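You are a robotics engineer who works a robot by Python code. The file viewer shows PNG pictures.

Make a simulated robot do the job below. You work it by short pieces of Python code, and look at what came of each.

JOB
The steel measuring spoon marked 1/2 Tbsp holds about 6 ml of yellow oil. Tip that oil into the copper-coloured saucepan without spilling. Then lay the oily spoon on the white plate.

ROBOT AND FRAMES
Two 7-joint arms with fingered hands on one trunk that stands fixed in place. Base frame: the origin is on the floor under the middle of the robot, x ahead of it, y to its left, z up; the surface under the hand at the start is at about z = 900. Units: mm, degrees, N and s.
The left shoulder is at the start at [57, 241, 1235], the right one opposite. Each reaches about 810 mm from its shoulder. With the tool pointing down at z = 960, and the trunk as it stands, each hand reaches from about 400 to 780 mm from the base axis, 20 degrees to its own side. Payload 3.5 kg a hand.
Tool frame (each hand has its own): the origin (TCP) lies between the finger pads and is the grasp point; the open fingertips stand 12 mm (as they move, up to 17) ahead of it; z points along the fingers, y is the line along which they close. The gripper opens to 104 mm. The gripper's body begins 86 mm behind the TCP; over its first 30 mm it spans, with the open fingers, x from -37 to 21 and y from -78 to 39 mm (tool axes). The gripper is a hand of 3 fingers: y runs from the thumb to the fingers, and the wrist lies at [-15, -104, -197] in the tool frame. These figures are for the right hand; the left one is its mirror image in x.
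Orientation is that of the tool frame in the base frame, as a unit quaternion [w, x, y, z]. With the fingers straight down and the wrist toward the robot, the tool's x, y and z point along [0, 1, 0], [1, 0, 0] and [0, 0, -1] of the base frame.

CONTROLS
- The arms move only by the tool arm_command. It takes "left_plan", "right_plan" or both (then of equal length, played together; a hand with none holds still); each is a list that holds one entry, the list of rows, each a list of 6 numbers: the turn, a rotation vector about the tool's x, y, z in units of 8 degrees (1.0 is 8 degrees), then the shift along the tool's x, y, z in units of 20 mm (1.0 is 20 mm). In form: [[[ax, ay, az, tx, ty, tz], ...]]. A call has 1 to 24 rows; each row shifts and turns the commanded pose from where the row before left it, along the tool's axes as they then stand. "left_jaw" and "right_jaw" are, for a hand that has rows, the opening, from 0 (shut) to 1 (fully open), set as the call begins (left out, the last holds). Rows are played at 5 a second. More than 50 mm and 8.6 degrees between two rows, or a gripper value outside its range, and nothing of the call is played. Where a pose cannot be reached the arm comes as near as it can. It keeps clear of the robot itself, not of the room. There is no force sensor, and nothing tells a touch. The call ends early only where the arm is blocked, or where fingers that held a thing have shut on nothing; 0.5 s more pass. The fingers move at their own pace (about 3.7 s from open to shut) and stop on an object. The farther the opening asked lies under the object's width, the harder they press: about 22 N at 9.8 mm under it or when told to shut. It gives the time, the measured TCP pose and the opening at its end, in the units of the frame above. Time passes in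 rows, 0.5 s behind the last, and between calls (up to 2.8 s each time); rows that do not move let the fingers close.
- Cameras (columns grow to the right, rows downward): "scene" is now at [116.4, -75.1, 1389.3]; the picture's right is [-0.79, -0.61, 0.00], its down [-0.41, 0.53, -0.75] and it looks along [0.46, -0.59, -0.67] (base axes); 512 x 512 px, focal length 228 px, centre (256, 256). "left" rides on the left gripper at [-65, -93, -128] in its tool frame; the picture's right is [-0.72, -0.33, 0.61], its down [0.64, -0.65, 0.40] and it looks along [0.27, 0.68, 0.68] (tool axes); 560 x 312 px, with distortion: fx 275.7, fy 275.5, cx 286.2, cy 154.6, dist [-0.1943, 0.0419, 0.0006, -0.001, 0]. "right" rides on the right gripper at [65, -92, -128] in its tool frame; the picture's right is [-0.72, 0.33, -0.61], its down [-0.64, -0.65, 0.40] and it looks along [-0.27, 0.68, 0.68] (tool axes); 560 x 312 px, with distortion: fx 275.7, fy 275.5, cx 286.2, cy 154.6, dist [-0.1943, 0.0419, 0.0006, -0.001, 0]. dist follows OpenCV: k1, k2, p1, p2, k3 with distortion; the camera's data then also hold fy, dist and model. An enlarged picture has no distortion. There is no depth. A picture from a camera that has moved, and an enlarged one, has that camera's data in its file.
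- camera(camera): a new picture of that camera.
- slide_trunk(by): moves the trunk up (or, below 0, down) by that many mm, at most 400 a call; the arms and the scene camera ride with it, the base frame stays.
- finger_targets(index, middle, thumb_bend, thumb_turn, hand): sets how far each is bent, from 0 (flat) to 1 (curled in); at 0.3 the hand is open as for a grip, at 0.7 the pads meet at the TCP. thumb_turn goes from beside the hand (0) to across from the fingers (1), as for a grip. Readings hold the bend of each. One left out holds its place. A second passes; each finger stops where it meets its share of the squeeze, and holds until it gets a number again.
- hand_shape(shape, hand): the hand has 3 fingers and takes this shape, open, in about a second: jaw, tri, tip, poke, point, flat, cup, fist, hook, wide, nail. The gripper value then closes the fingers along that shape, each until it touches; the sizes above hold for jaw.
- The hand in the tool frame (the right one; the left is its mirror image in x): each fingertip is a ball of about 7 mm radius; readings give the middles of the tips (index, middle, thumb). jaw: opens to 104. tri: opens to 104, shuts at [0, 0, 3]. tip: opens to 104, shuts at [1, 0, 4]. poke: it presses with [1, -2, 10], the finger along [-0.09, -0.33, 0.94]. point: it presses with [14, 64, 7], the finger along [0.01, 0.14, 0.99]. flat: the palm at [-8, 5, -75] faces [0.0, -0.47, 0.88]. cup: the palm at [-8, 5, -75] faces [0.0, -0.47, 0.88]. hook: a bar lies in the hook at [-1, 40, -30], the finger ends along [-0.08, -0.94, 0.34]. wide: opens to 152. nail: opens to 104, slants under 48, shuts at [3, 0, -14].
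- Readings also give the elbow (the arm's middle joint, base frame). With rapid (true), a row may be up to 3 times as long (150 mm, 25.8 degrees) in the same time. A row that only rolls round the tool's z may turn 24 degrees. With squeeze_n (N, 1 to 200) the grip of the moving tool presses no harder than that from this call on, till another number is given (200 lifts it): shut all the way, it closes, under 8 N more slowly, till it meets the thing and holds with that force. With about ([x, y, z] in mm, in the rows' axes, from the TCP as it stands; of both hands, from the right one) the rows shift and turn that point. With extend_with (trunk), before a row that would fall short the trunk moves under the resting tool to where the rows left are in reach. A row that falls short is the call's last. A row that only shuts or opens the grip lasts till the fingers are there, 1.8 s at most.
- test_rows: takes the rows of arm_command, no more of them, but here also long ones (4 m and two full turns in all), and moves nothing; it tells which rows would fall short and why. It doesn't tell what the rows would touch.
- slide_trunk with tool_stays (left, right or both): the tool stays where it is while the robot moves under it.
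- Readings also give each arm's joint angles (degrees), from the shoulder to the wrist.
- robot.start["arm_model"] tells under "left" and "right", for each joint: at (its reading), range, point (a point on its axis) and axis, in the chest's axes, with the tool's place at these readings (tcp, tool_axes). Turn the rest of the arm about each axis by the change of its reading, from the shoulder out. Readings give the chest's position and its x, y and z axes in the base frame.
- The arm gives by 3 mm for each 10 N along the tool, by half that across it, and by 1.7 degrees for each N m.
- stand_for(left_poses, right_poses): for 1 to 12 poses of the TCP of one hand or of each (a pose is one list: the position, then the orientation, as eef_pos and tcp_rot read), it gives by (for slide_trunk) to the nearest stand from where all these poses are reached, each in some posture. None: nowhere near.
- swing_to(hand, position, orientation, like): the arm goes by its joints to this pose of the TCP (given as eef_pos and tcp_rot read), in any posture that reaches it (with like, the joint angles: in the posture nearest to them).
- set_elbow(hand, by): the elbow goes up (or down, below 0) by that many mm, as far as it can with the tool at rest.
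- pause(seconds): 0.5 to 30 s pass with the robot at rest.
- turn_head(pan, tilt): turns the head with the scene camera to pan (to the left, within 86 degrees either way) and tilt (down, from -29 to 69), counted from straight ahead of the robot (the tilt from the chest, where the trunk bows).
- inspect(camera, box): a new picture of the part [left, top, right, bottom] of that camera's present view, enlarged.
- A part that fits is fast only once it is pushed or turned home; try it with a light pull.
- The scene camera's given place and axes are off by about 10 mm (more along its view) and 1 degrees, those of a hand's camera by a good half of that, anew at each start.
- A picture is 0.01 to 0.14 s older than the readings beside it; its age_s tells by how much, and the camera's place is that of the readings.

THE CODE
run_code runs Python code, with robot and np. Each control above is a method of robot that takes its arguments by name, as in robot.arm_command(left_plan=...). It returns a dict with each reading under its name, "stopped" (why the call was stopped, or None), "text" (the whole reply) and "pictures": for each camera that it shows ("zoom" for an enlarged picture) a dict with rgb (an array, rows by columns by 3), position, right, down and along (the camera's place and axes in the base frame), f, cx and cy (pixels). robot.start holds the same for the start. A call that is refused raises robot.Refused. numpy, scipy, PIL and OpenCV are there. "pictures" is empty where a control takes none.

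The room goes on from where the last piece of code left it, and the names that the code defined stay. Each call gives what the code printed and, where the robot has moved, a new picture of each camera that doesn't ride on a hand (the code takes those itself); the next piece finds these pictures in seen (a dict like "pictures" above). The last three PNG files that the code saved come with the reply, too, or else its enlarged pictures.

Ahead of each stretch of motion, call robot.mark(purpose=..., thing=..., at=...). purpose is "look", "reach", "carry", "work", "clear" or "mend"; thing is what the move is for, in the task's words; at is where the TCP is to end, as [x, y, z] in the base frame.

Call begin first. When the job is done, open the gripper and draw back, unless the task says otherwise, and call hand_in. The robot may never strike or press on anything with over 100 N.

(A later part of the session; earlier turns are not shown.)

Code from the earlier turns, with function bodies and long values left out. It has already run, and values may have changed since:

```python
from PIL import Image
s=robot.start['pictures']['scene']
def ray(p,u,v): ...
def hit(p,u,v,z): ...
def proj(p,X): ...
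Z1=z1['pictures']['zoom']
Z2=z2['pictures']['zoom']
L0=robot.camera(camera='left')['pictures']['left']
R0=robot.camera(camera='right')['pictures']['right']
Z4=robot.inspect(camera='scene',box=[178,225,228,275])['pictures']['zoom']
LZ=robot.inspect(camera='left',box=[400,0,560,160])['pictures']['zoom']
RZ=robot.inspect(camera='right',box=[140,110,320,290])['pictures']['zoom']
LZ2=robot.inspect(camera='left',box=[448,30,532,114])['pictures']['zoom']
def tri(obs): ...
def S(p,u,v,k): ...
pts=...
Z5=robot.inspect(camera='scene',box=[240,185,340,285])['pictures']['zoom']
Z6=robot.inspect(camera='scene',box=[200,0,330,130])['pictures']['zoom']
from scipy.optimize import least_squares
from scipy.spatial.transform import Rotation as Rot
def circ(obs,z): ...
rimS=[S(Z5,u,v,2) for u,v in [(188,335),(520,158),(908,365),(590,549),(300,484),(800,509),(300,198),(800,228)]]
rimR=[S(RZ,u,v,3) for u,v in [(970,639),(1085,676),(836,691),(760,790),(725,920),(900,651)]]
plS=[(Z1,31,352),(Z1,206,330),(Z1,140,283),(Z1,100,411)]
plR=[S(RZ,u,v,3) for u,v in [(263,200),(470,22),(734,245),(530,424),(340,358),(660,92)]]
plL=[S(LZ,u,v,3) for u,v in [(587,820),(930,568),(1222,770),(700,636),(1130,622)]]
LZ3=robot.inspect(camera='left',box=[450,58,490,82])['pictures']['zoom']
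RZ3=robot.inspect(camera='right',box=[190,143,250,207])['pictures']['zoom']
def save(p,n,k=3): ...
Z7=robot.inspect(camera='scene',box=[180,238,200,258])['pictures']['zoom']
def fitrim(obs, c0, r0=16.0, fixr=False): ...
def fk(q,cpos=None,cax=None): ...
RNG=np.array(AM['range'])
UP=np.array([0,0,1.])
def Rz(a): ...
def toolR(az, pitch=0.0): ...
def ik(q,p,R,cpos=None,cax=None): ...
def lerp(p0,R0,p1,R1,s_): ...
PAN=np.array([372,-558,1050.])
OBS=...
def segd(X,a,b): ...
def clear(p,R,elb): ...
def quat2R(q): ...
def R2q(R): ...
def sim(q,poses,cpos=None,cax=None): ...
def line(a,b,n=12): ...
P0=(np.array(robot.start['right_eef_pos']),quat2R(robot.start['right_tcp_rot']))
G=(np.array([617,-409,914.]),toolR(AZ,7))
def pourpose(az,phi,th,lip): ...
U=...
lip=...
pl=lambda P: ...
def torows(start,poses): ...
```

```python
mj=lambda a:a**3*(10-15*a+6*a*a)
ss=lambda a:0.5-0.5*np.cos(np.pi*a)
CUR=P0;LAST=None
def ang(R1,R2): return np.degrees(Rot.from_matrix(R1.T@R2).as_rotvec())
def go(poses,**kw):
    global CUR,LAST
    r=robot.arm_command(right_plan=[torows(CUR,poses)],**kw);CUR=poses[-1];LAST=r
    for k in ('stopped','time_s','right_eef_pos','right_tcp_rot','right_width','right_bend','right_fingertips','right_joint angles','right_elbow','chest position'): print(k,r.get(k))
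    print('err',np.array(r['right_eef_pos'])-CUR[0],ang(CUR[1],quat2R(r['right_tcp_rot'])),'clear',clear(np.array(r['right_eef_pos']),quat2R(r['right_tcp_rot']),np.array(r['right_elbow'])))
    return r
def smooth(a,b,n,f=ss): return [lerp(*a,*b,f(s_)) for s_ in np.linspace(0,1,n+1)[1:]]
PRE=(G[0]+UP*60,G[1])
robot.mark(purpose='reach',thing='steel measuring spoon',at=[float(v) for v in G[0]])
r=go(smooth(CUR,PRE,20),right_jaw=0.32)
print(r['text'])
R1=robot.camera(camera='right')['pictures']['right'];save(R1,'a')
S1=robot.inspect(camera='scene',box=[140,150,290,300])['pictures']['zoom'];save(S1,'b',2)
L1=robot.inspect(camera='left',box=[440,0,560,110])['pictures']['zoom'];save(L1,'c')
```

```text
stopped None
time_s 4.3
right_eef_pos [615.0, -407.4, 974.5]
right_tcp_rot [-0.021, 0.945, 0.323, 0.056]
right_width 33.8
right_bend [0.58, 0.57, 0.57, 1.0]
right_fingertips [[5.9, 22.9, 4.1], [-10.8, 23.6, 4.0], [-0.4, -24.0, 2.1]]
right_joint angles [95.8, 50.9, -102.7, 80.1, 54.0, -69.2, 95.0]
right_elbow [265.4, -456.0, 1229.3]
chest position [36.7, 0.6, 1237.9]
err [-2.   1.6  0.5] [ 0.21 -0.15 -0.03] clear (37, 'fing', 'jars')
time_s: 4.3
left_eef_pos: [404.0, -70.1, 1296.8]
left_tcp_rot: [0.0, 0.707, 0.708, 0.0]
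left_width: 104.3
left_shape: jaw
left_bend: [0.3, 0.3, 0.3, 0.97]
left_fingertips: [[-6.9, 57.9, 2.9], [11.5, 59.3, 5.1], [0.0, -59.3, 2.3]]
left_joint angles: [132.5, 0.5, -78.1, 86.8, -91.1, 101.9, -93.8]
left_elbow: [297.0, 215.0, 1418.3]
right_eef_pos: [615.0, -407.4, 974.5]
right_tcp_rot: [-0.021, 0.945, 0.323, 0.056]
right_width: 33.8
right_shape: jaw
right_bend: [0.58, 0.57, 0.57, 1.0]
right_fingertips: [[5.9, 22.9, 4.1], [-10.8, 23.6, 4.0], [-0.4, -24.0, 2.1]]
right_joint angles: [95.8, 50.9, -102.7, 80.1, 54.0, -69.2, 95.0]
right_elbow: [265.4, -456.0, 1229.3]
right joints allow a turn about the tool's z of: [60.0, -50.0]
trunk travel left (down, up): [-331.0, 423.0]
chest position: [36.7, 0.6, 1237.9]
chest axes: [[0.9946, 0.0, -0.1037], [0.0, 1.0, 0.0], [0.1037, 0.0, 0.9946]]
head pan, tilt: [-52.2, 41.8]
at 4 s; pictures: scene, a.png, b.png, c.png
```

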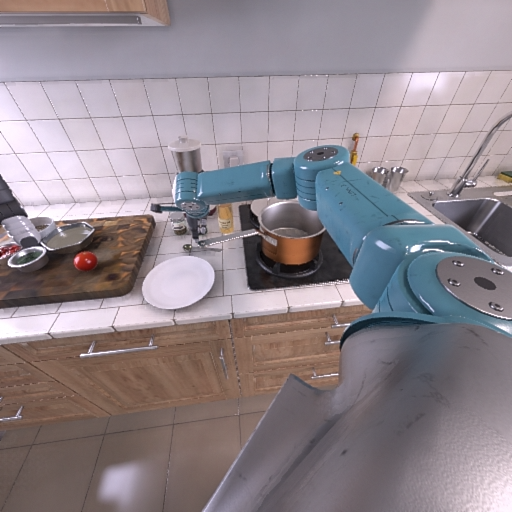

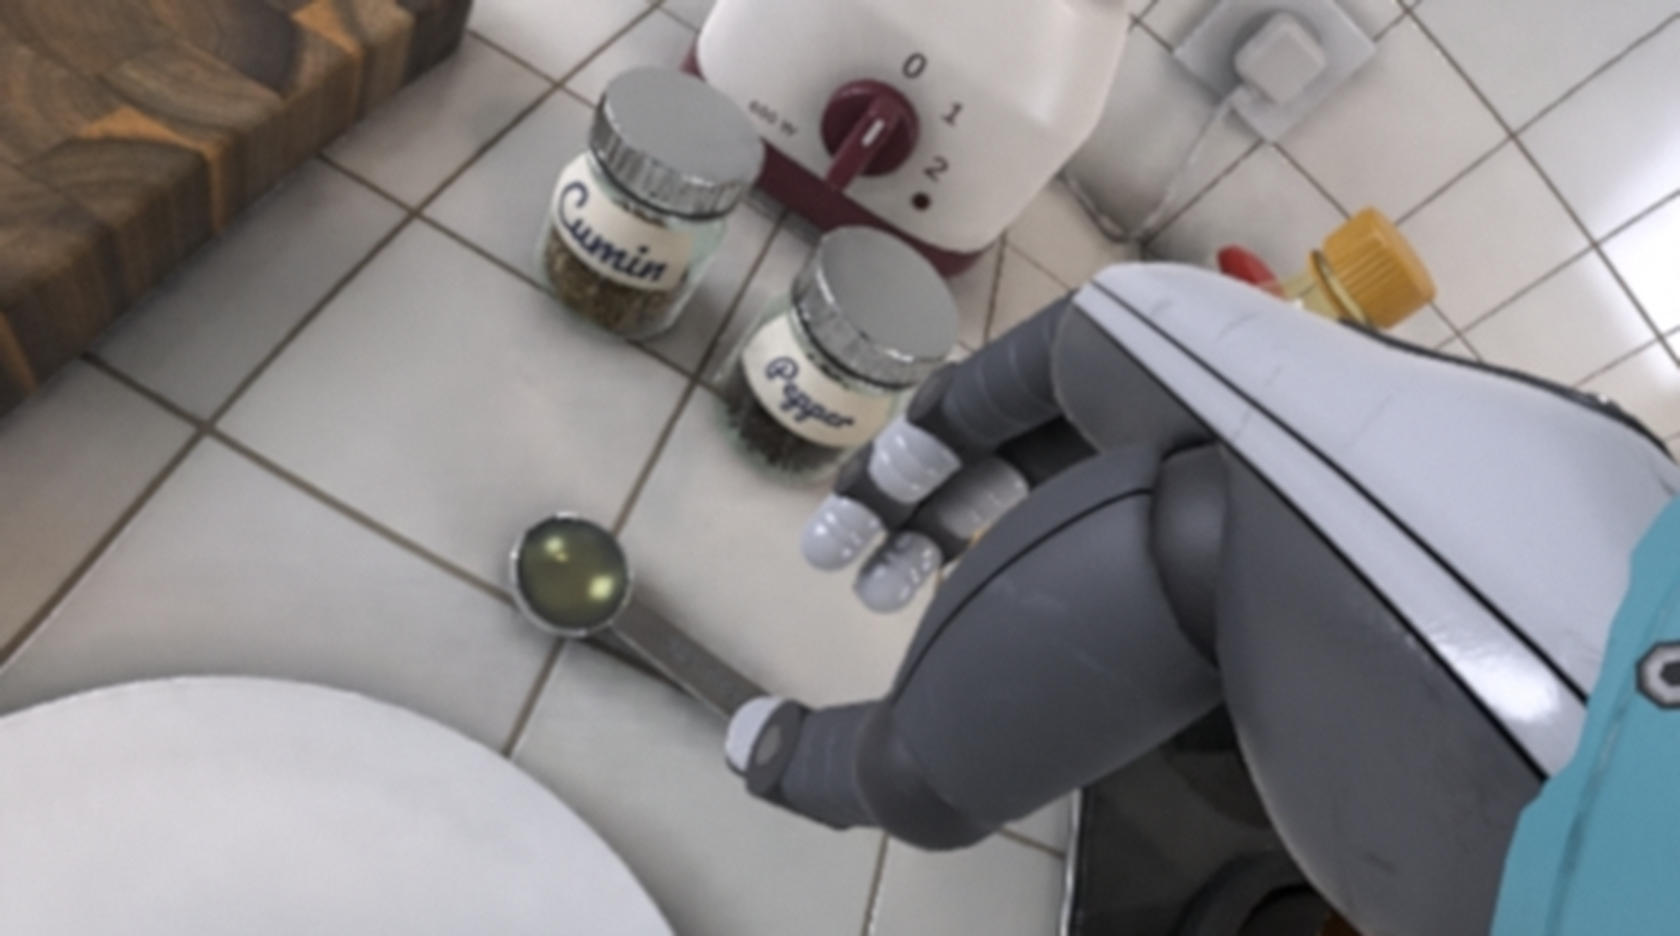

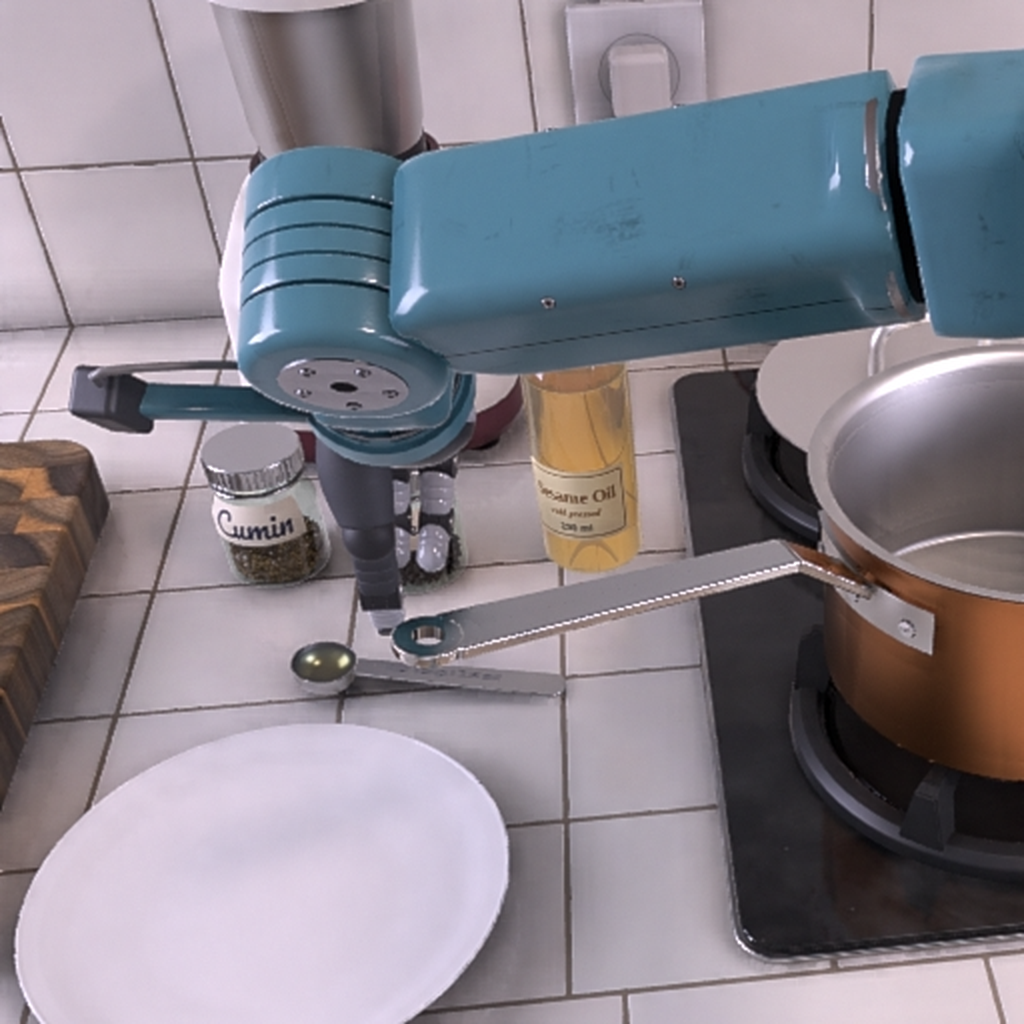

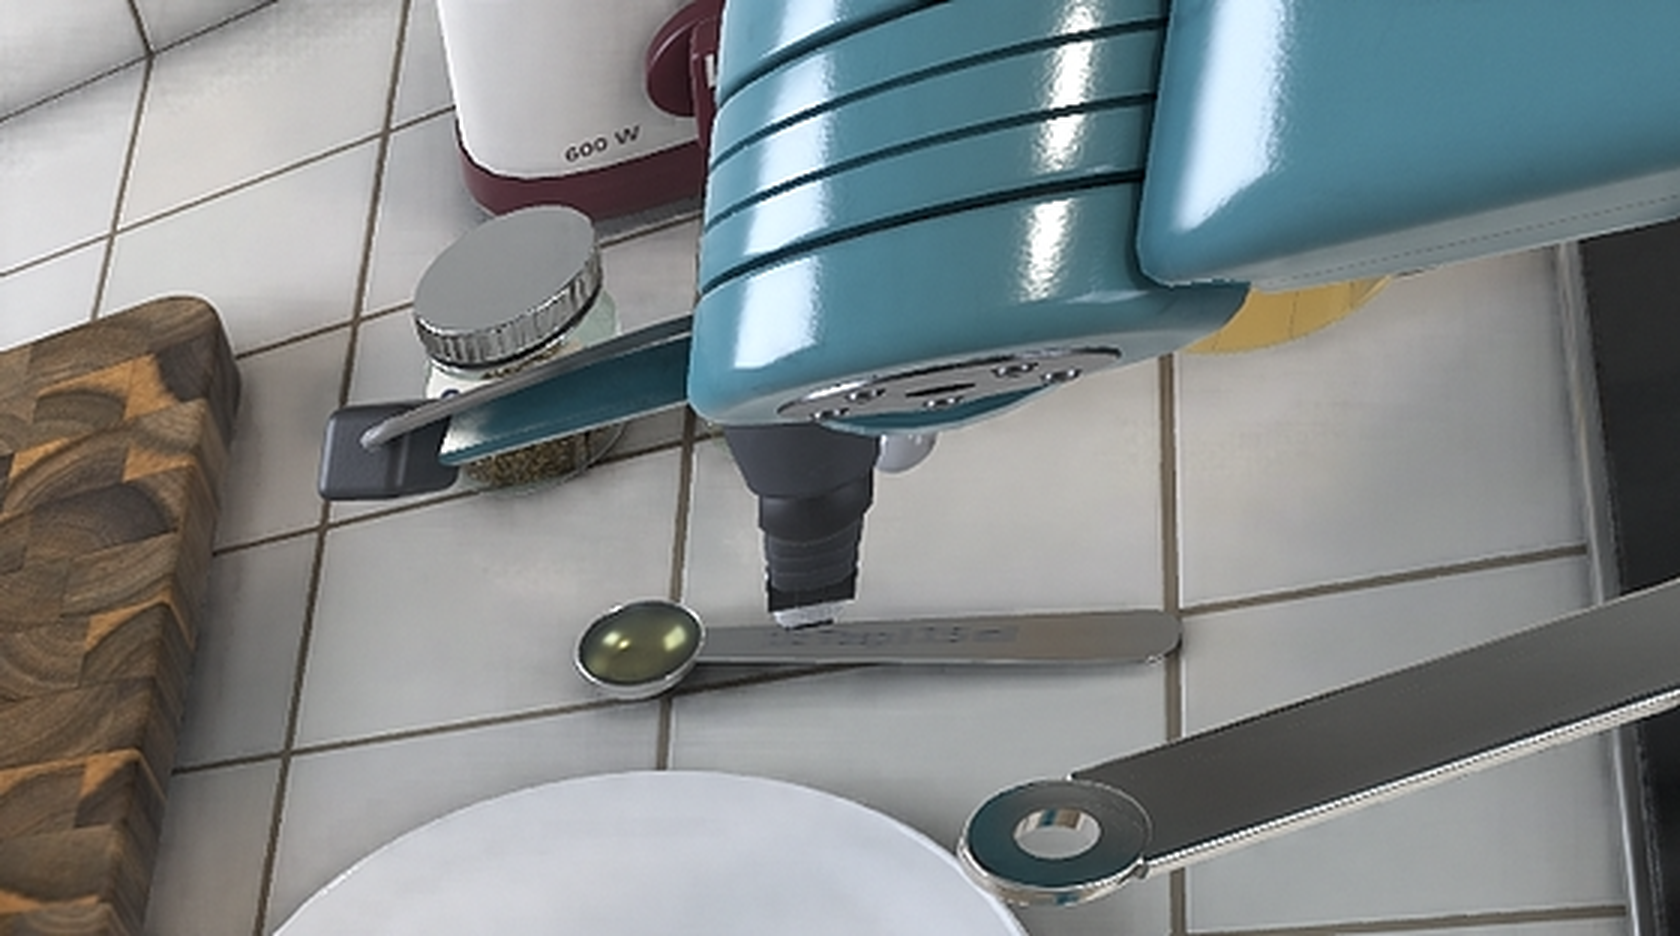

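```python
RA=LAST
R1z=robot.inspect(camera='right',box=[150,115,330,290])['pictures']['zoom'];save(R1z,'a')
S1z=robot.inspect(camera='scene',box=[178,215,233,270])['pictures']['zoom'];save(S1z,'b',2)
def tips(r): return np.array(r['right_eef_pos'])+np.array(r['right_fingertips'])@quat2R(r['right_tcp_rot']).T
for p,k in ((R1,3),(R1z,3),(S1z,2),(L1,3)): print([proj(p,t)*k for t in tips(RA)],proj(p,[652.3,-381.6,916.5])*k)
print([proj(Z6,t)*2 for t in tips(robot.start)])
print({k:(np.round(v,4).tolist() if k!='model' else v) for k,v in R1z.items() if k!='rgb'})
```

```text
[array([849.53, 532.78]), array([903.46, 575.06]), array([797.51, 725.34])] [587.49 591.57]
[array([1079.68,  315.53]), array([1167.51,  384.76]), array([993.39, 636.75])] [643.38 416.09]
[array([289.27, 280.13]), array([389.87, 286.95]), array([268.48, 442.49])] [ 98.99 605.34]
[array([825.2 , 444.55]), array([907.83, 434.81]), array([821.58, 582.32])] [653.94 654.96]
[array([273.57, 640.66]), array([328.47, 638.59]), array([875.43, 678.06])]
{'position': [596.7, -305.4, 1110.0], 'right': [-0.4238, -0.7412, 0.5206], 'down': [-0.8645, 0.1595, -0.4765], 'along': [0.2701, -0.6521, -0.7084], 'f': 447.3, 'cx': 364.8, 'cy': 67.8, 'age_s': 0.025}
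at 4 s; pictures: a.png, b.png
```

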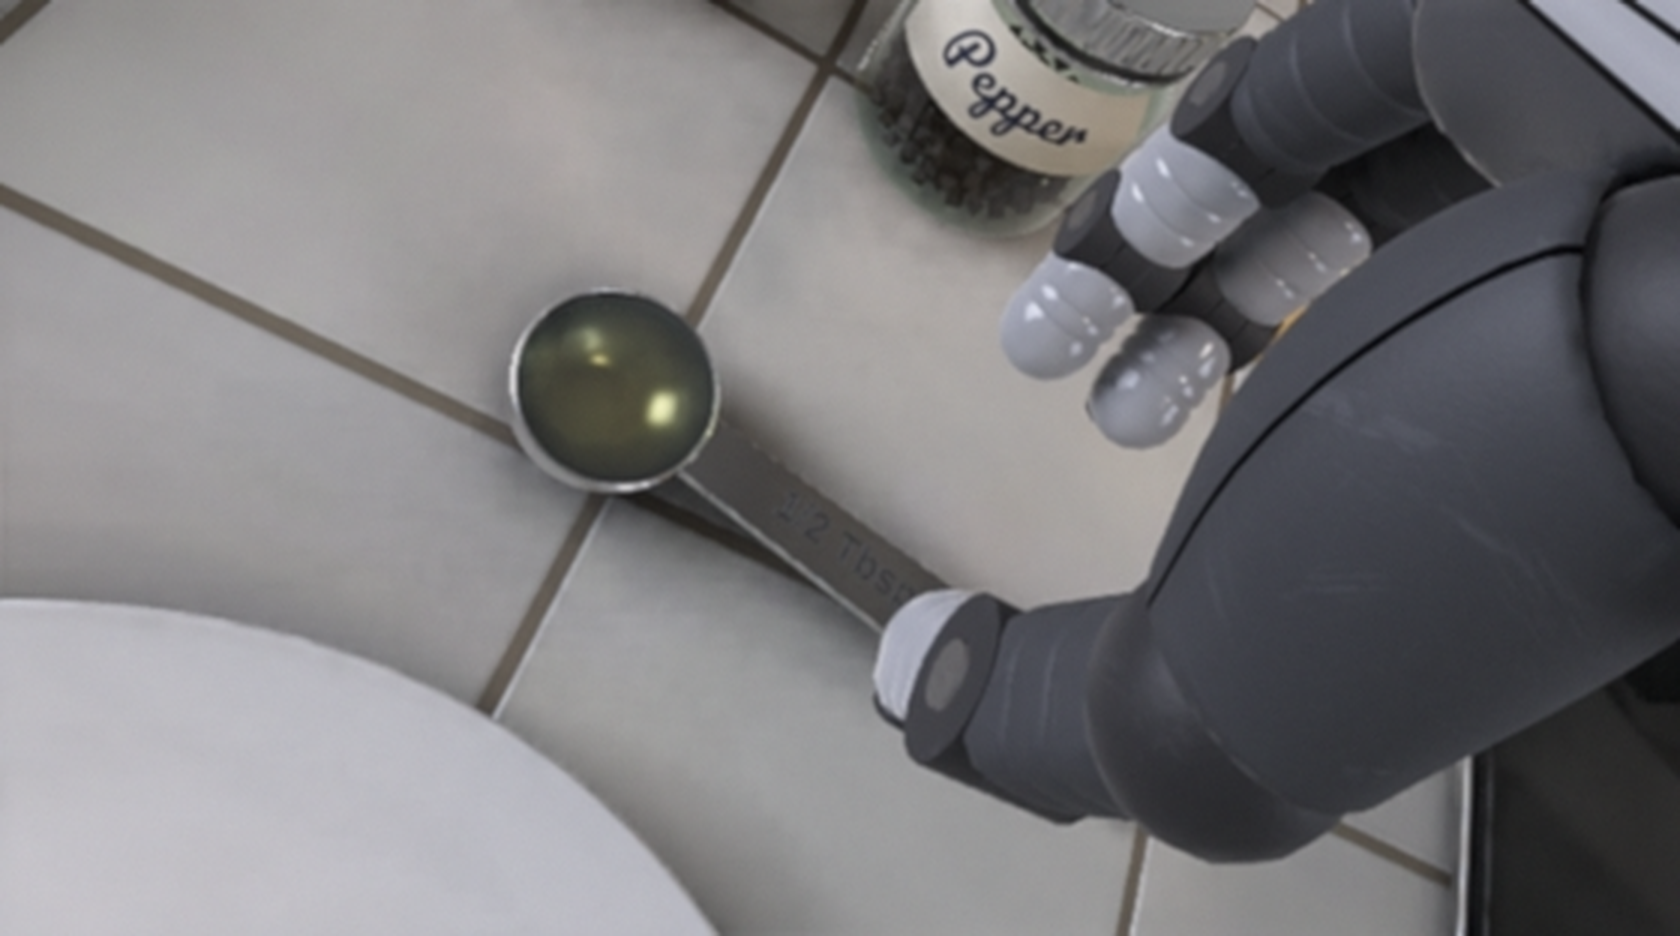

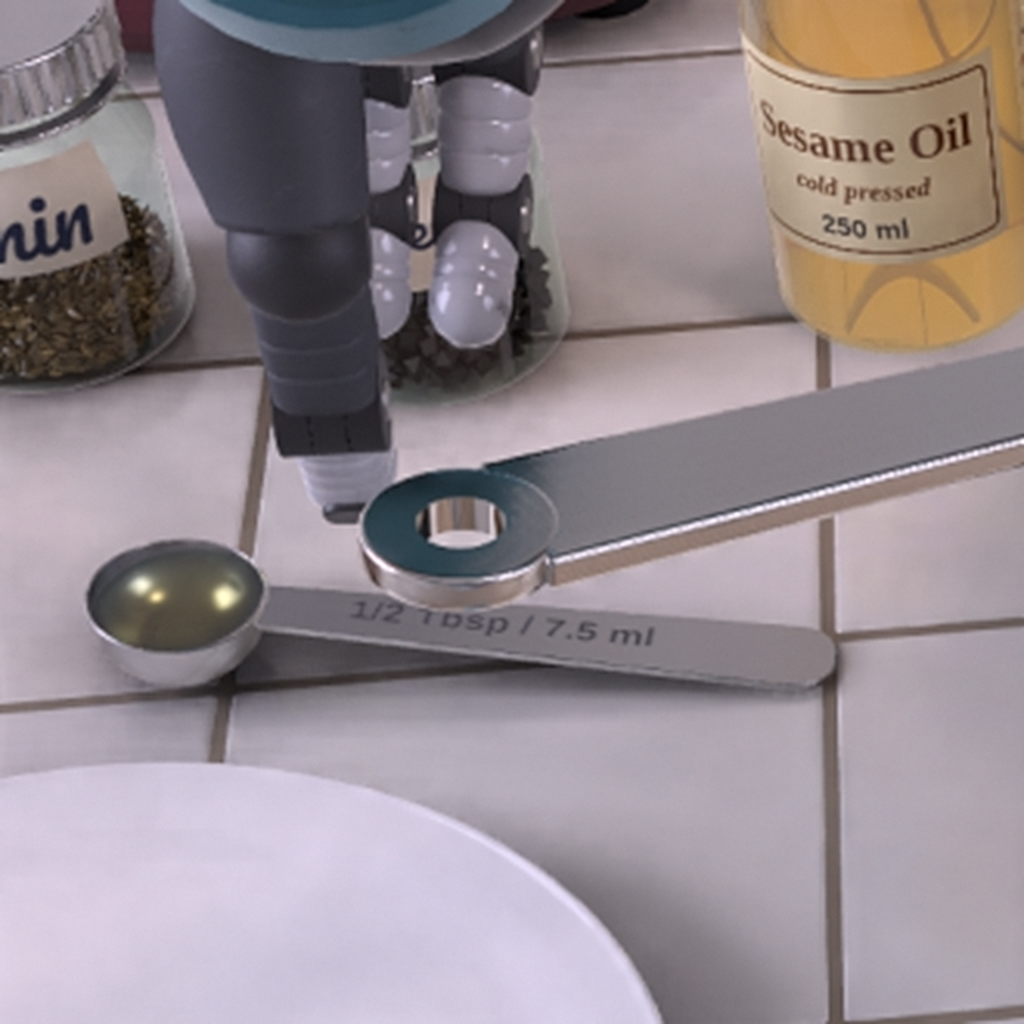

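```python
for p in (s,Z1,Z2,Z4,Z5,Z6,Z7,S1,S1z): p['cam']=0
for p in (L0,LZ,LZ2,LZ3,L1): p['cam']=1
for p in (R0,RZ,RZ3,R1,R1z): p['cam']=2
def corr(p,c):
    c=c[6*p['cam']:6*p['cam']+6];B=np.c_[p['right'],p['down'],p['along']];q=dict(p)
    q['position']=p['position']+B@c[:3];B=B@Rot.from_rotvec(np.radians(c[3:])).as_matrix()
    q['right'],q['down'],q['along']=B.T;return q
PT={'tA':[S(Z7,517,638,2),S(LZ3,721,715,3),S(RZ3,757,245,3),S(R1z,605.4,482.6,3)],
'tB':[S(Z7,597,74,2),S(LZ2,556,236,3),S(RZ3,1226,231,3),S(R1z,828,62,3)],
'tC':[S(R1,206,428,3),S(L1,288,753,3),S(S1,116,713,2),S(RZ,757,70,3)],
'tD':[S(R1,416,212,3),S(L1,324,527,3),S(S1,153,591,2),S(RZ,910,81,3)],
't2':pts['t2'],
't3':[S(S1z,828,638,2),S(LZ2,1208,467,3),S(RZ3,890,830,3)],
'bowl':[S(R1z,616,388,3),S(LZ3,593,491,3),S(Z7,433,479,2),S(RZ3,829,175,3)],
'neck':[S(R1z,683,470,3),S(LZ3,848,555,3),S(Z7,568,524,2)],
'hole':[S(S1z,462,523,2),S(L1,1057,833,3),S(RZ3,91,338,3)],
'end':[S(S1z,836,657,2),S(L1,1181,632,3),S(RZ3,848,842,3)],
'pepper':[S(R1,880,295,3),(Z2,196,135),S(LZ,1038,157,3),S(RZ3,1489,232,3)],
'cumin':[S(R1,682,127,3),S(S1,251,448,2),S(L1,506,272,3),S(RZ,1022,123,3)]}
tA=tips(RA);t0=tips(robot.start)
KN=[(tA[0],S(R1z,1046,335,3),.7),(tA[1],S(R1z,1137,404,3),.7),(tA[1],S(S1z,470,309,2),1),(tA[0],S(S1z,372,301,2),1),(tA[2],S(S1z,348,478,2),1.5),(tA[1],S(L1,901,442,3),1),
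(t0[0],S(Z6,297,716,2),1),(t0[1],S(Z6,354,712,2),1),(t0[2],S(Z6,874,757,2),1)]
def rres(X,o,c):
    a,d=ray(corr(o[0],c),o[1],o[2]);v=X-a;return v-d*(v@d)
def bundle():
    names=list(PT)
    def f(x):
        c=x[:18];zt=x[18];X=x[19:].reshape(-1,3)
        out=[c/np.array([8,8,12,1,1,1]+[5,5,7,.6,.6,.6]*2),[(zt-900)/3]]
        for n,Xi in zip(names,X):
            for o in PT[n]: out.append(rres(Xi,o,c)/.6)
            if n[0]=='t': out.append([(Xi[2]-zt)/.2])
        for Xk,o,sg in KN: out.append(rres(Xk,o,c)/sg)
        return np.concatenate(out)
    r=least_squares(f,np.r_[np.zeros(18),900,np.concatenate([tri(PT[n])[0] for n in names])])
    sd=np.sqrt(np.diag(np.linalg.inv(r.jac.T@r.jac)));c=r.x[:18]
    print(c.reshape(3,6),r.x[18],sd[18]);W=dict(zip(names,r.x[19:].reshape(-1,3)))
    for i,n in enumerate(names): print(n,W[n],sd[19+3*i:22+3*i],np.array([np.linalg.norm(rres(W[n],o,c)) for o in PT[n]]))
    print(np.array([np.linalg.norm(rres(Xk,o,c)) for Xk,o,sg in KN]))
    return c,W
CC,W=bundle()
d=W['bowl']-W['end'];print(np.degrees(np.arctan2(d[1],d[0])),np.degrees(np.arcsin(d[2]/np.linalg.norm(d))),np.linalg.norm(d))
```

```text
[[  1.05  -4.47 -14.51  -0.22  -0.85   0.02]
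 [  1.36  -1.19  -5.35  -0.41  -0.12  -0.45]
 [  4.43  -3.08  -1.16  -0.13   0.13   0.14]] 899.5699540027323 1.1793775816949539
tA [ 649.81 -384.    899.58] [0.86 0.82 1.19] [0.17 0.37 0.32 0.26]
tB [ 721.57 -455.01  899.57] [0.92 0.99 1.19] [0.41 0.53 0.74 1.12]
tC [ 727.11 -307.25  899.6 ] [1.35 0.92 1.19] [0.42 0.56 0.61 0.5 ]
tD [ 798.77 -378.3   899.55] [1.28 1.17 1.2 ] [0.39 0.46 0.56 0.36]
t2 [ 502.05 -389.66  899.57] [0.79 1.08 1.19] [0.7  0.15 0.83]
t3 [ 573.53 -461.3   899.55] [0.8  1.01 1.19] [0.18 0.27 0.42]
bowl [ 659.55 -384.88  915.86] [1.04 0.89 1.49] [0.35 0.16 0.07 0.24]
neck [ 644.33 -389.91  914.38] [1.01 0.98 1.56] [0.52 0.45 0.07]
hole [ 465.08 -313.31 1073.55] [1.25 0.84 1.67] [0.29 0.26 0.23]
end [ 565.99 -455.99  902.08] [1.21 1.21 1.91] [0.19 0.4  0.53]
pepper [ 702.54 -481.05  970.24] [1.09 1.15 1.29] [1.14 0.75 1.1  0.85]
cumin [ 762.81 -435.94  973.3 ] [1.62 1.35 1.54] [0.75 0.26 0.67 0.21]
[0.18 0.6  0.21 0.18 2.8  0.74 0.83 0.42 0.37]
37.23757929859784 6.687609522278188 118.32061422702505
at 4 s; pictures: none, as the robot has not moved
```

```python
def toolhit(p,u,v,r,axis,val):
    o,d=ray(corr(p,CC),u,v);R=quat2R(r['right_tcp_rot']);o=R.T@(o-np.array(r['right_eef_pos']));d=R.T@d
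    return o+d*(val-o[axis])/d[axis]
for n,u,v,x in [('pip',1210,87,14.5),('dip',1082,217,13.5),('tip',1046,335,6),('ip',947,675,10)]: print(n,toolhit(R1z,u/3,v/3,RA,0,x))
for n,u,v,x in [('pip',307,428,14.5),('dip',285,608,13.5),('tip',297,716,6),('ip',836,580,10),('tt',874,757,-1)]: print(n,toolhit(Z6,u/2,v/2,robot.start,0,x))
AZ=37.2
RG=toolR(AZ,7)
H=np.array([659.5,-384.9,915.4])-RG[:,0]*41
G=(H-RG[:,2]*2.5,RG);print(G)
print(sim(RA['right_joint angles'],line(CUR,G)))
Zt=robot.inspect(camera='right',box=[235,130,345,215])['pictures']['zoom'];save(Zt,'a')
```

```text
pip [ 14.5   43.49 -30.79]
dip [13.5  32.72 -8.12]
tip [ 6.   22.33  3.39]
ip [ 10.   -36.71 -20.4 ]
pip [ 14.5   45.14 -37.53]
dip [ 13.5   53.17 -13.44]
tip [ 6.   58.4   3.27]
ip [ 10.   -54.65 -20.38]
tt [ -1.   -58.92   2.26]
(array([ 626.84, -409.69,  912.88]), array([[ 0.79,  0.6 ,  0.1 ],
       [ 0.6 , -0.8 ,  0.07],
       [ 0.12,  0.  , -0.99]]))
(array([  88.86,   45.97, -104.15,   71.18,   51.24,  -61.83,   97.72]), array([ 283.6 , -437.35, 1200.35]), (23, 'fing', 'jars'), np.float64(0.0))
at 4 s; pictures: a.png
```

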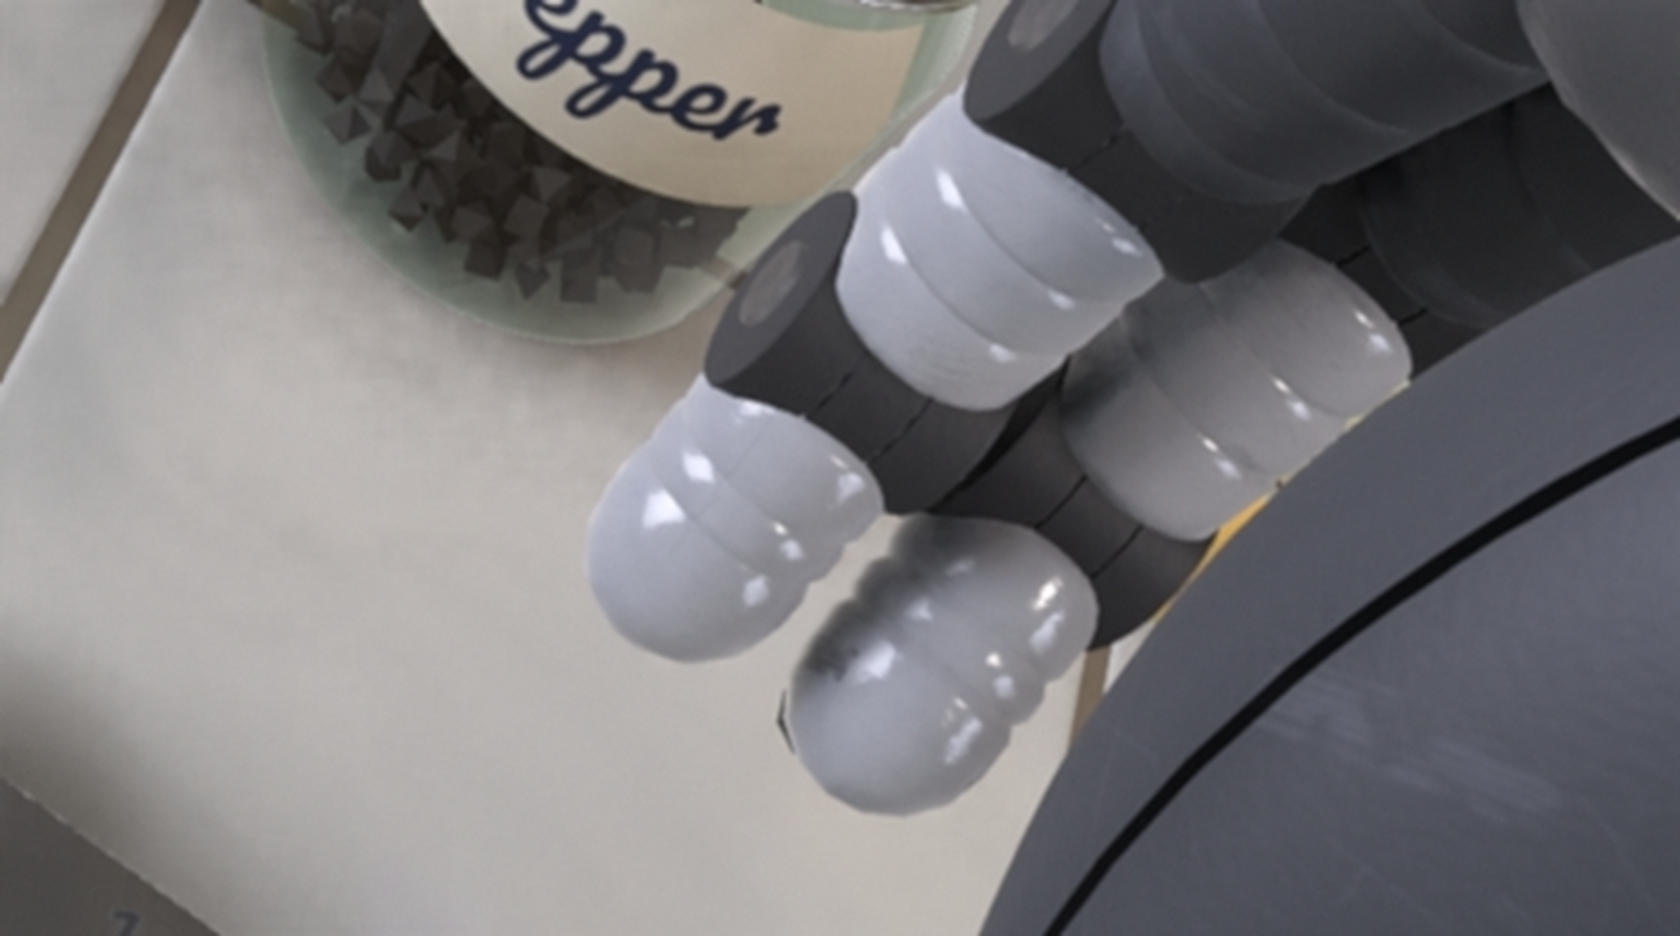

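```python
C=lambda o:(corr(o[0],CC),o[1],o[2])
b1=tri([C(o) for o in pts['bend']]);b2=tri([C(o) for o in pts['bend2']]);print(b1,b2,tri([C(o) for o in pts['cap']]))
for z in (1045,1050,1055,1060): print(z,circ([C(o) for o in rimS],z),circ([C(o) for o in rimR],z))
for z in (910,915,920): print(z,circ([C(o) for o in plS],z)[0],circ([C(o) for o in plR],z)[0],circ([C(o) for o in plL],z)[0],circ([C(S(R1,u,v,3)) for u,v in[(5,714),(220,676),(400,704),(510,760),(670,928)]],z)[0])
bend=(b1[0]+b2[0])/2;hd=(W['hole']-bend);hd/=np.linalg.norm(hd);hn=np.cross(hd,UP);hn/=np.linalg.norm(hn)
OBS['handle']=np.array([(W['hole']+hd*15)*(1-a)+bend*a+hn*w for a in np.linspace(0,1,40) for w in(-14,0,14)])
OBS['jars']=np.array([[W[n][0]+25*np.cos(a),W[n][1]+25*np.sin(a),z] for a in np.linspace(0,6.28,12) for z in(930,974) for n in('pepper','cumin')])
def wristclear(q):
    t,R,P,A=fk(q);X=OBS['handle']-P[5];a=A[5];f=P[3]-P[5];f/=np.linalg.norm(f)
    ax=X@a;Y=X-ax[:,None]*a;u=np.clip(Y@f,0,280);rad=np.linalg.norm(Y-u[:,None]*f,axis=1)
    c1=np.hypot(np.maximum(abs(ax)-38,0),np.maximum(rad-34,0)).min()
    return round(c1,1),round(segd(OBS['handle'],P[5],P[6]+A[6]*10)-34,1)
for roll in (0,2,3):
    Rr=RG@Rot.from_euler('x',-roll,degrees=True).as_matrix()
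    Gr=(H-Rr[:,2]*3.2,Rr);r=sim(RA['right_joint angles'],line(CUR,Gr));print(roll,Rr[:,1],r,wristclear(r[0]))
t,R,P,A=fk(RA['right_joint angles']);print(t,[ (w,proj(corr(S1,CC),P[5]+A[5]*w)*2) for w in(-40,-30,30,35,40)])
```

```text
(array([ 423.44, -450.21, 1054.43]), array([0.58, 0.58])) (array([ 409.  , -443.17, 1055.47]), array([0.06, 0.06])) (array([ 629.72, -545.25, 1080.2 ]), array([0.35, 0.35]))
1045 (array([ 378.98, -573.33,   99.96]), np.float64(0.6697589891858087)) (array([ 377.53, -565.41,   97.49]), np.float64(0.7236306655628226))
1050 (array([ 375.23, -566.28,   98.56]), np.float64(0.6603866265544553)) (array([ 376.03, -562.68,   96.41]), np.float64(0.7155767929106247))
1055 (array([ 371.47, -559.23,   97.16]), np.float64(0.6510142637319518)) (array([ 374.52, -559.95,   95.32]), np.float64(0.7075229201926874))
1060 (array([ 367.72, -552.18,   95.77]), np.float64(0.6416419009684518)) (array([ 373.01, -557.22,   94.24]), np.float64(0.6994690477620367))
910 [ 567.68 -278.71  101.43] [ 563.77 -273.81  101.9 ] [ 564.07 -277.42  101.22] [ 557.58 -272.36  104.59]
915 [ 563.04 -276.59  100.4 ] [ 561.02 -274.21  101.03] [ 561.59 -276.08  100.24] [ 558.55 -273.24  102.03]
920 [ 558.4  -274.46   99.37] [ 558.26 -274.61  100.16] [ 559.11 -274.73   99.26] [ 559.51 -274.13   99.48]
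0 [ 0.6 -0.8  0. ] (array([  88.94,   46.02, -104.14,   71.27,   51.27,  -61.9 ,   97.68]), array([ 283.46, -437.58, 1200.69]), (23, 'fore', 'handle'), np.float64(0.0)) (np.float64(16.4), np.float64(37.3))
2 [ 0.6  -0.8   0.03] (array([  88.89,   46.08, -104.76,   72.78,   48.39,  -62.67,  100.45]), array([ 283.12, -437.88, 1200.21]), (17, 'fore', 'handle'), np.float64(0.0)) (np.float64(11.8), np.float64(30.3))
3 [ 0.6  -0.8   0.05] (array([  88.84,   46.09, -105.06,   73.48,   46.98,  -63.09,  101.79]), array([ 283.03, -437.93, 1199.9 ]), (15, 'fore', 'handle'), np.float64(0.0)) (np.float64(9.5), np.float64(26.8))
[ 614.39 -408.03  974.58] [(-40, array([344.11, 403.2 ])), (-30, array([345.46, 374.05])), (30, array([353.36, 203.64])), (35, array([354.  , 189.77])), (40, array([354.64, 175.96]))]
at 4 s; pictures: none, as the robot has not moved
```

```python
meas=lambda r:(np.array(r['right_eef_pos']),quat2R(r['right_tcp_rot']))
Rr=RG@Rot.from_euler('x',-1.5,degrees=True).as_matrix();G=(H-Rr[:,2]*3.0,Rr)
CUR=(meas(RA)[0],CUR[1])
a0=CUR
ps=[]
for a in np.linspace(0,1,11)[1:]:
    p,R=lerp(*a0,*G,ss(min(1,a*1.5)));p[2]=a0[0][2]+(G[0][2]-a0[0][2])*ss(a);ps.append((p,R))
robot.mark(purpose='reach',thing='steel measuring spoon',at=[float(v) for v in G[0]])
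RB=go(ps,right_jaw=0.215);print(G[0],tips(RB),fk(RB['right_joint angles'])[0])
R2z=robot.inspect(camera='right',box=[150,115,330,290])['pictures']['zoom'];save(R2z,'a')
S2z=robot.inspect(camera='scene',box=[178,215,233,270])['pictures']['zoom'];save(S2z,'b',2)
L2=robot.inspect(camera='left',box=[440,30,560,130])['pictures']['zoom'];save(L2,'c')
R2z['cam']=2;S2z['cam']=0;L2['cam']=1
```

```text
stopped None
time_s 6.6
right_eef_pos [627.6, -412.2, 913.8]
right_tcp_rot [-0.007, 0.947, 0.316, 0.061]
right_width 21.7
right_bend [0.61, 0.62, 0.62, 1.0]
right_fingertips [[6.5, 18.1, 4.8], [-10.9, 18.1, 4.2], [0.0, -19.0, 2.7]]
right_joint angles [89.2, 45.9, -105.2, 71.9, 49.6, -62.3, 99.8]
right_elbow [286.1, -438.2, 1198.8]
chest position [36.6, 0.6, 1237.6]
err [ 0.85 -2.54  0.42] [ 0.02 -0.12  0.2 ] clear (20, 'fore', 'handle')
[ 626.75 -409.66  913.38] [[ 644.13 -422.55  910.27]
 [ 630.27 -432.98  908.78]
 [ 616.52 -396.85  910.64]] [ 626.85 -411.72  913.13]
at 7 s; pictures: scene, a.png, b.png, c.png
```

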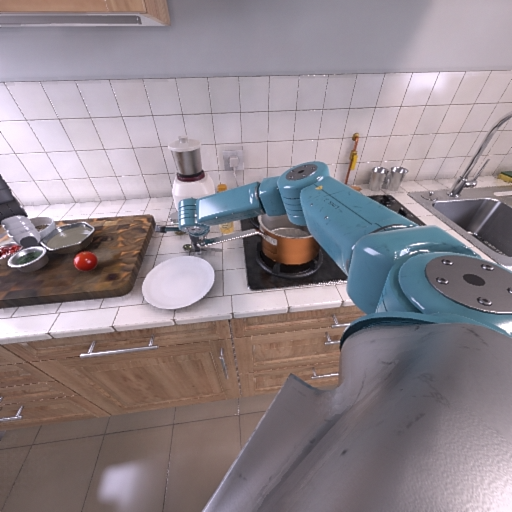

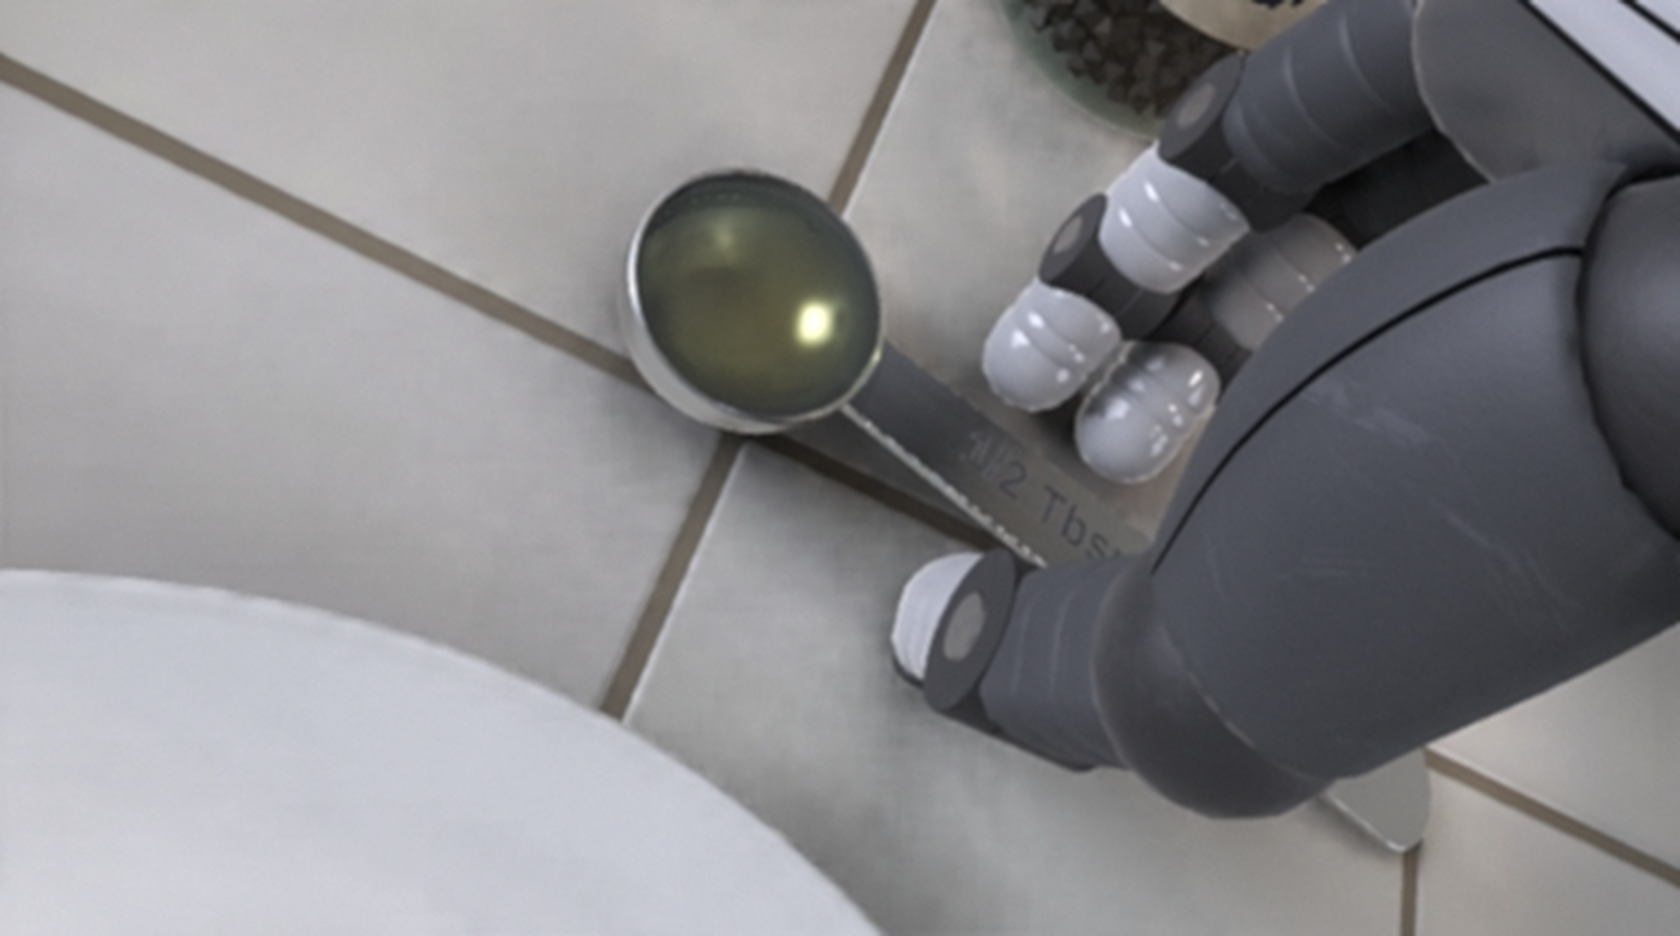

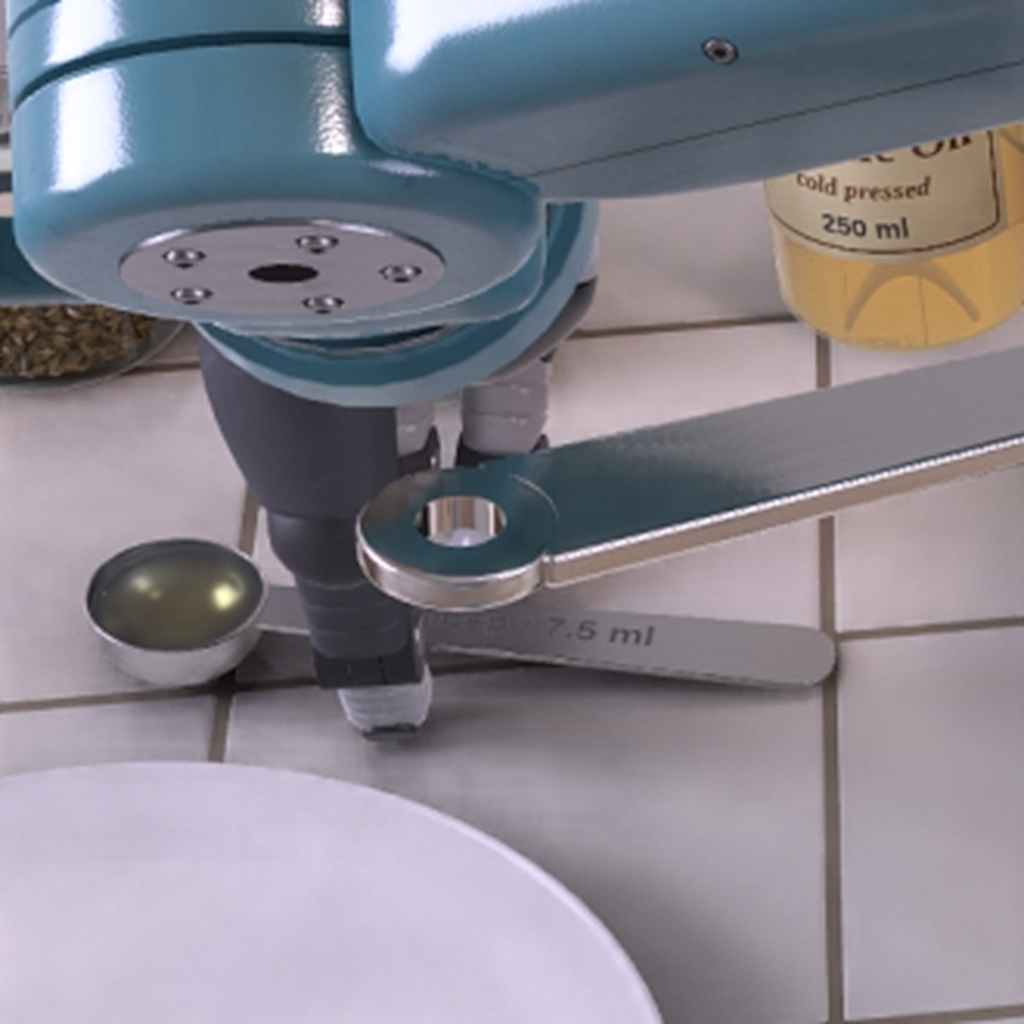

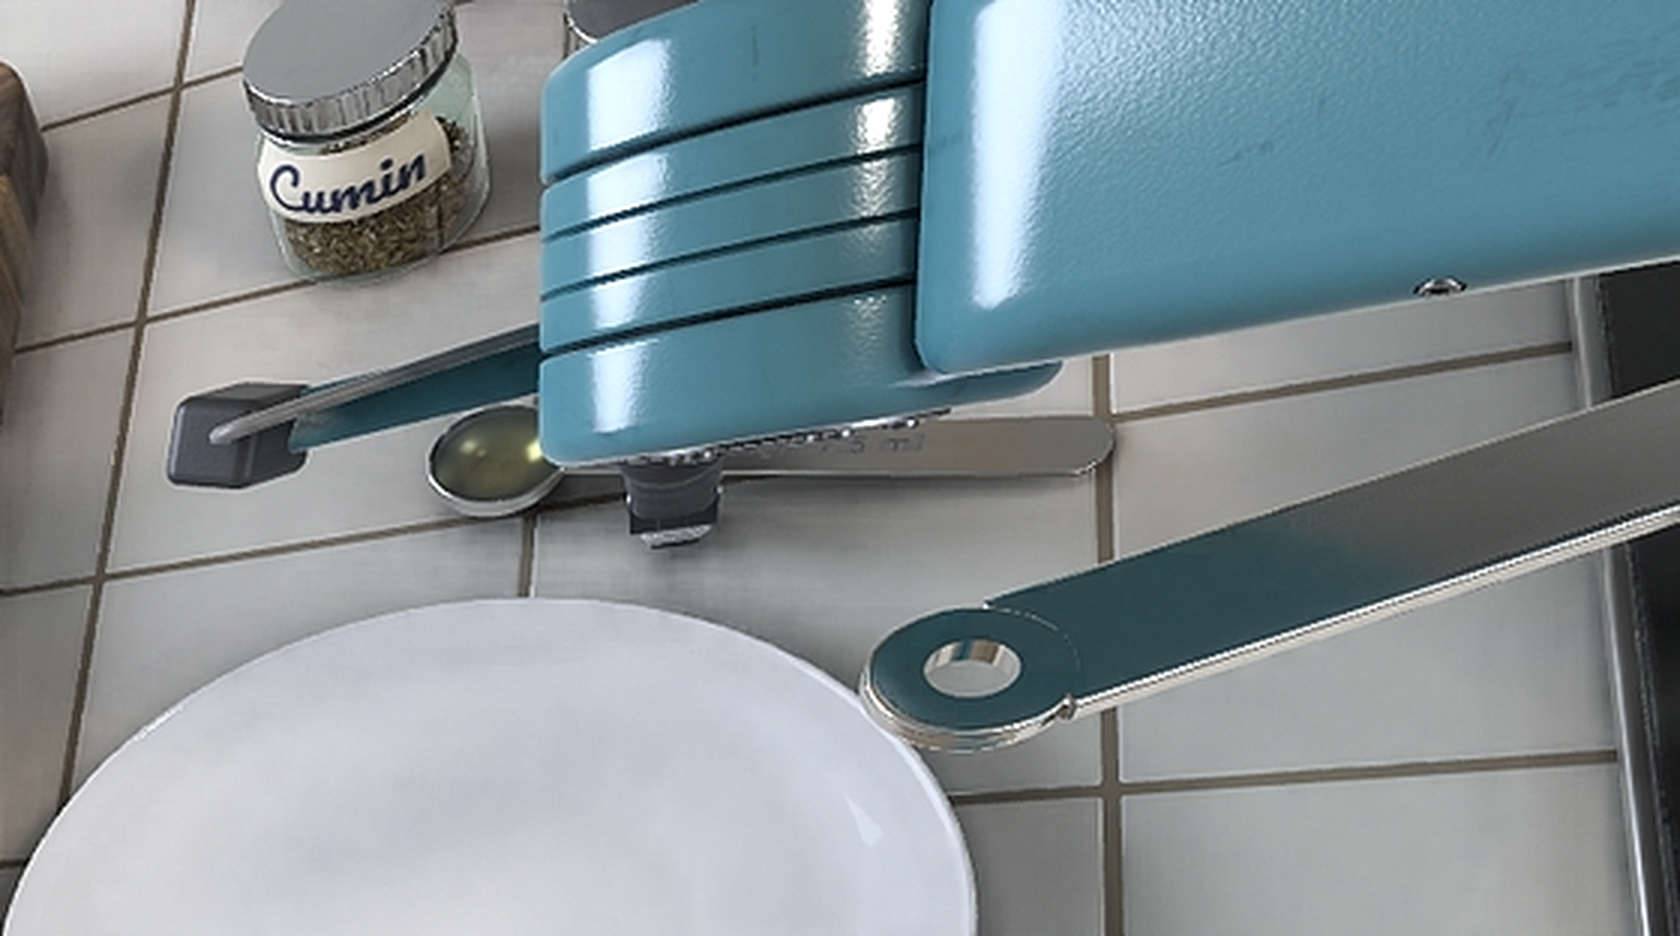

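```python
R2=robot.camera(camera='right')['pictures']['right'];R2['cam']=2
R2y=robot.inspect(camera='right',box=[20,20,260,200])['pictures']['zoom'];R2y['cam']=2;save(R2y,'a')
for n in ('tA','tB','tC','tD','t3','bowl','neck','end'): print(n,proj(corr(R2z,CC),W[n])*3,proj(corr(R2y,CC),W[n])*3)
print([proj(corr(R2z,CC),t)*3 for t in tips(RB)])
print([proj(corr(RZ,CC),t)*3 for t in t0])
im=Image.fromarray(RZ['rgb']).crop((360,30,470,110)).resize((1100,800),Image.BICUBIC);im.save('b.png')
print([(proj(corr(RZ,CC),t)-[360,30])*10 for t in t0])
Zt2=robot.inspect(camera='right',box=[215,150,325,250])['pictures']['zoom'];Zt2['cam']=2;save(Zt2,'c')
```

```text
tA [740.25 432.17] [1220.79  898.66]
tB [952.31 -55.1 ] [1399.47  488.09]
tC [-239.23  -48.09] [395.47 493.99]
tD [ 332.62 -449.67] [877.32 155.62]
t3 [1408.17  751.99] [1783.58 1168.15]
bowl [764.32 302.9 ] [1241.07  789.74]
neck [847.04 412.44] [1310.77  882.04]
end [1426.65  816.08] [1799.16 1222.15]
[array([1038.02,  360.65]), array([1132.05,  434.95]), array([978.34, 621.07])]
[array([1179.21,  193.52]), array([1251.42,  255.6 ]), array([881.83, 977.04])]
[array([330.71, 345.07]), array([571.41, 552.01]), array([-660.56, 2956.78])]
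at 7 s; pictures: a.png, b.png, c.png
```

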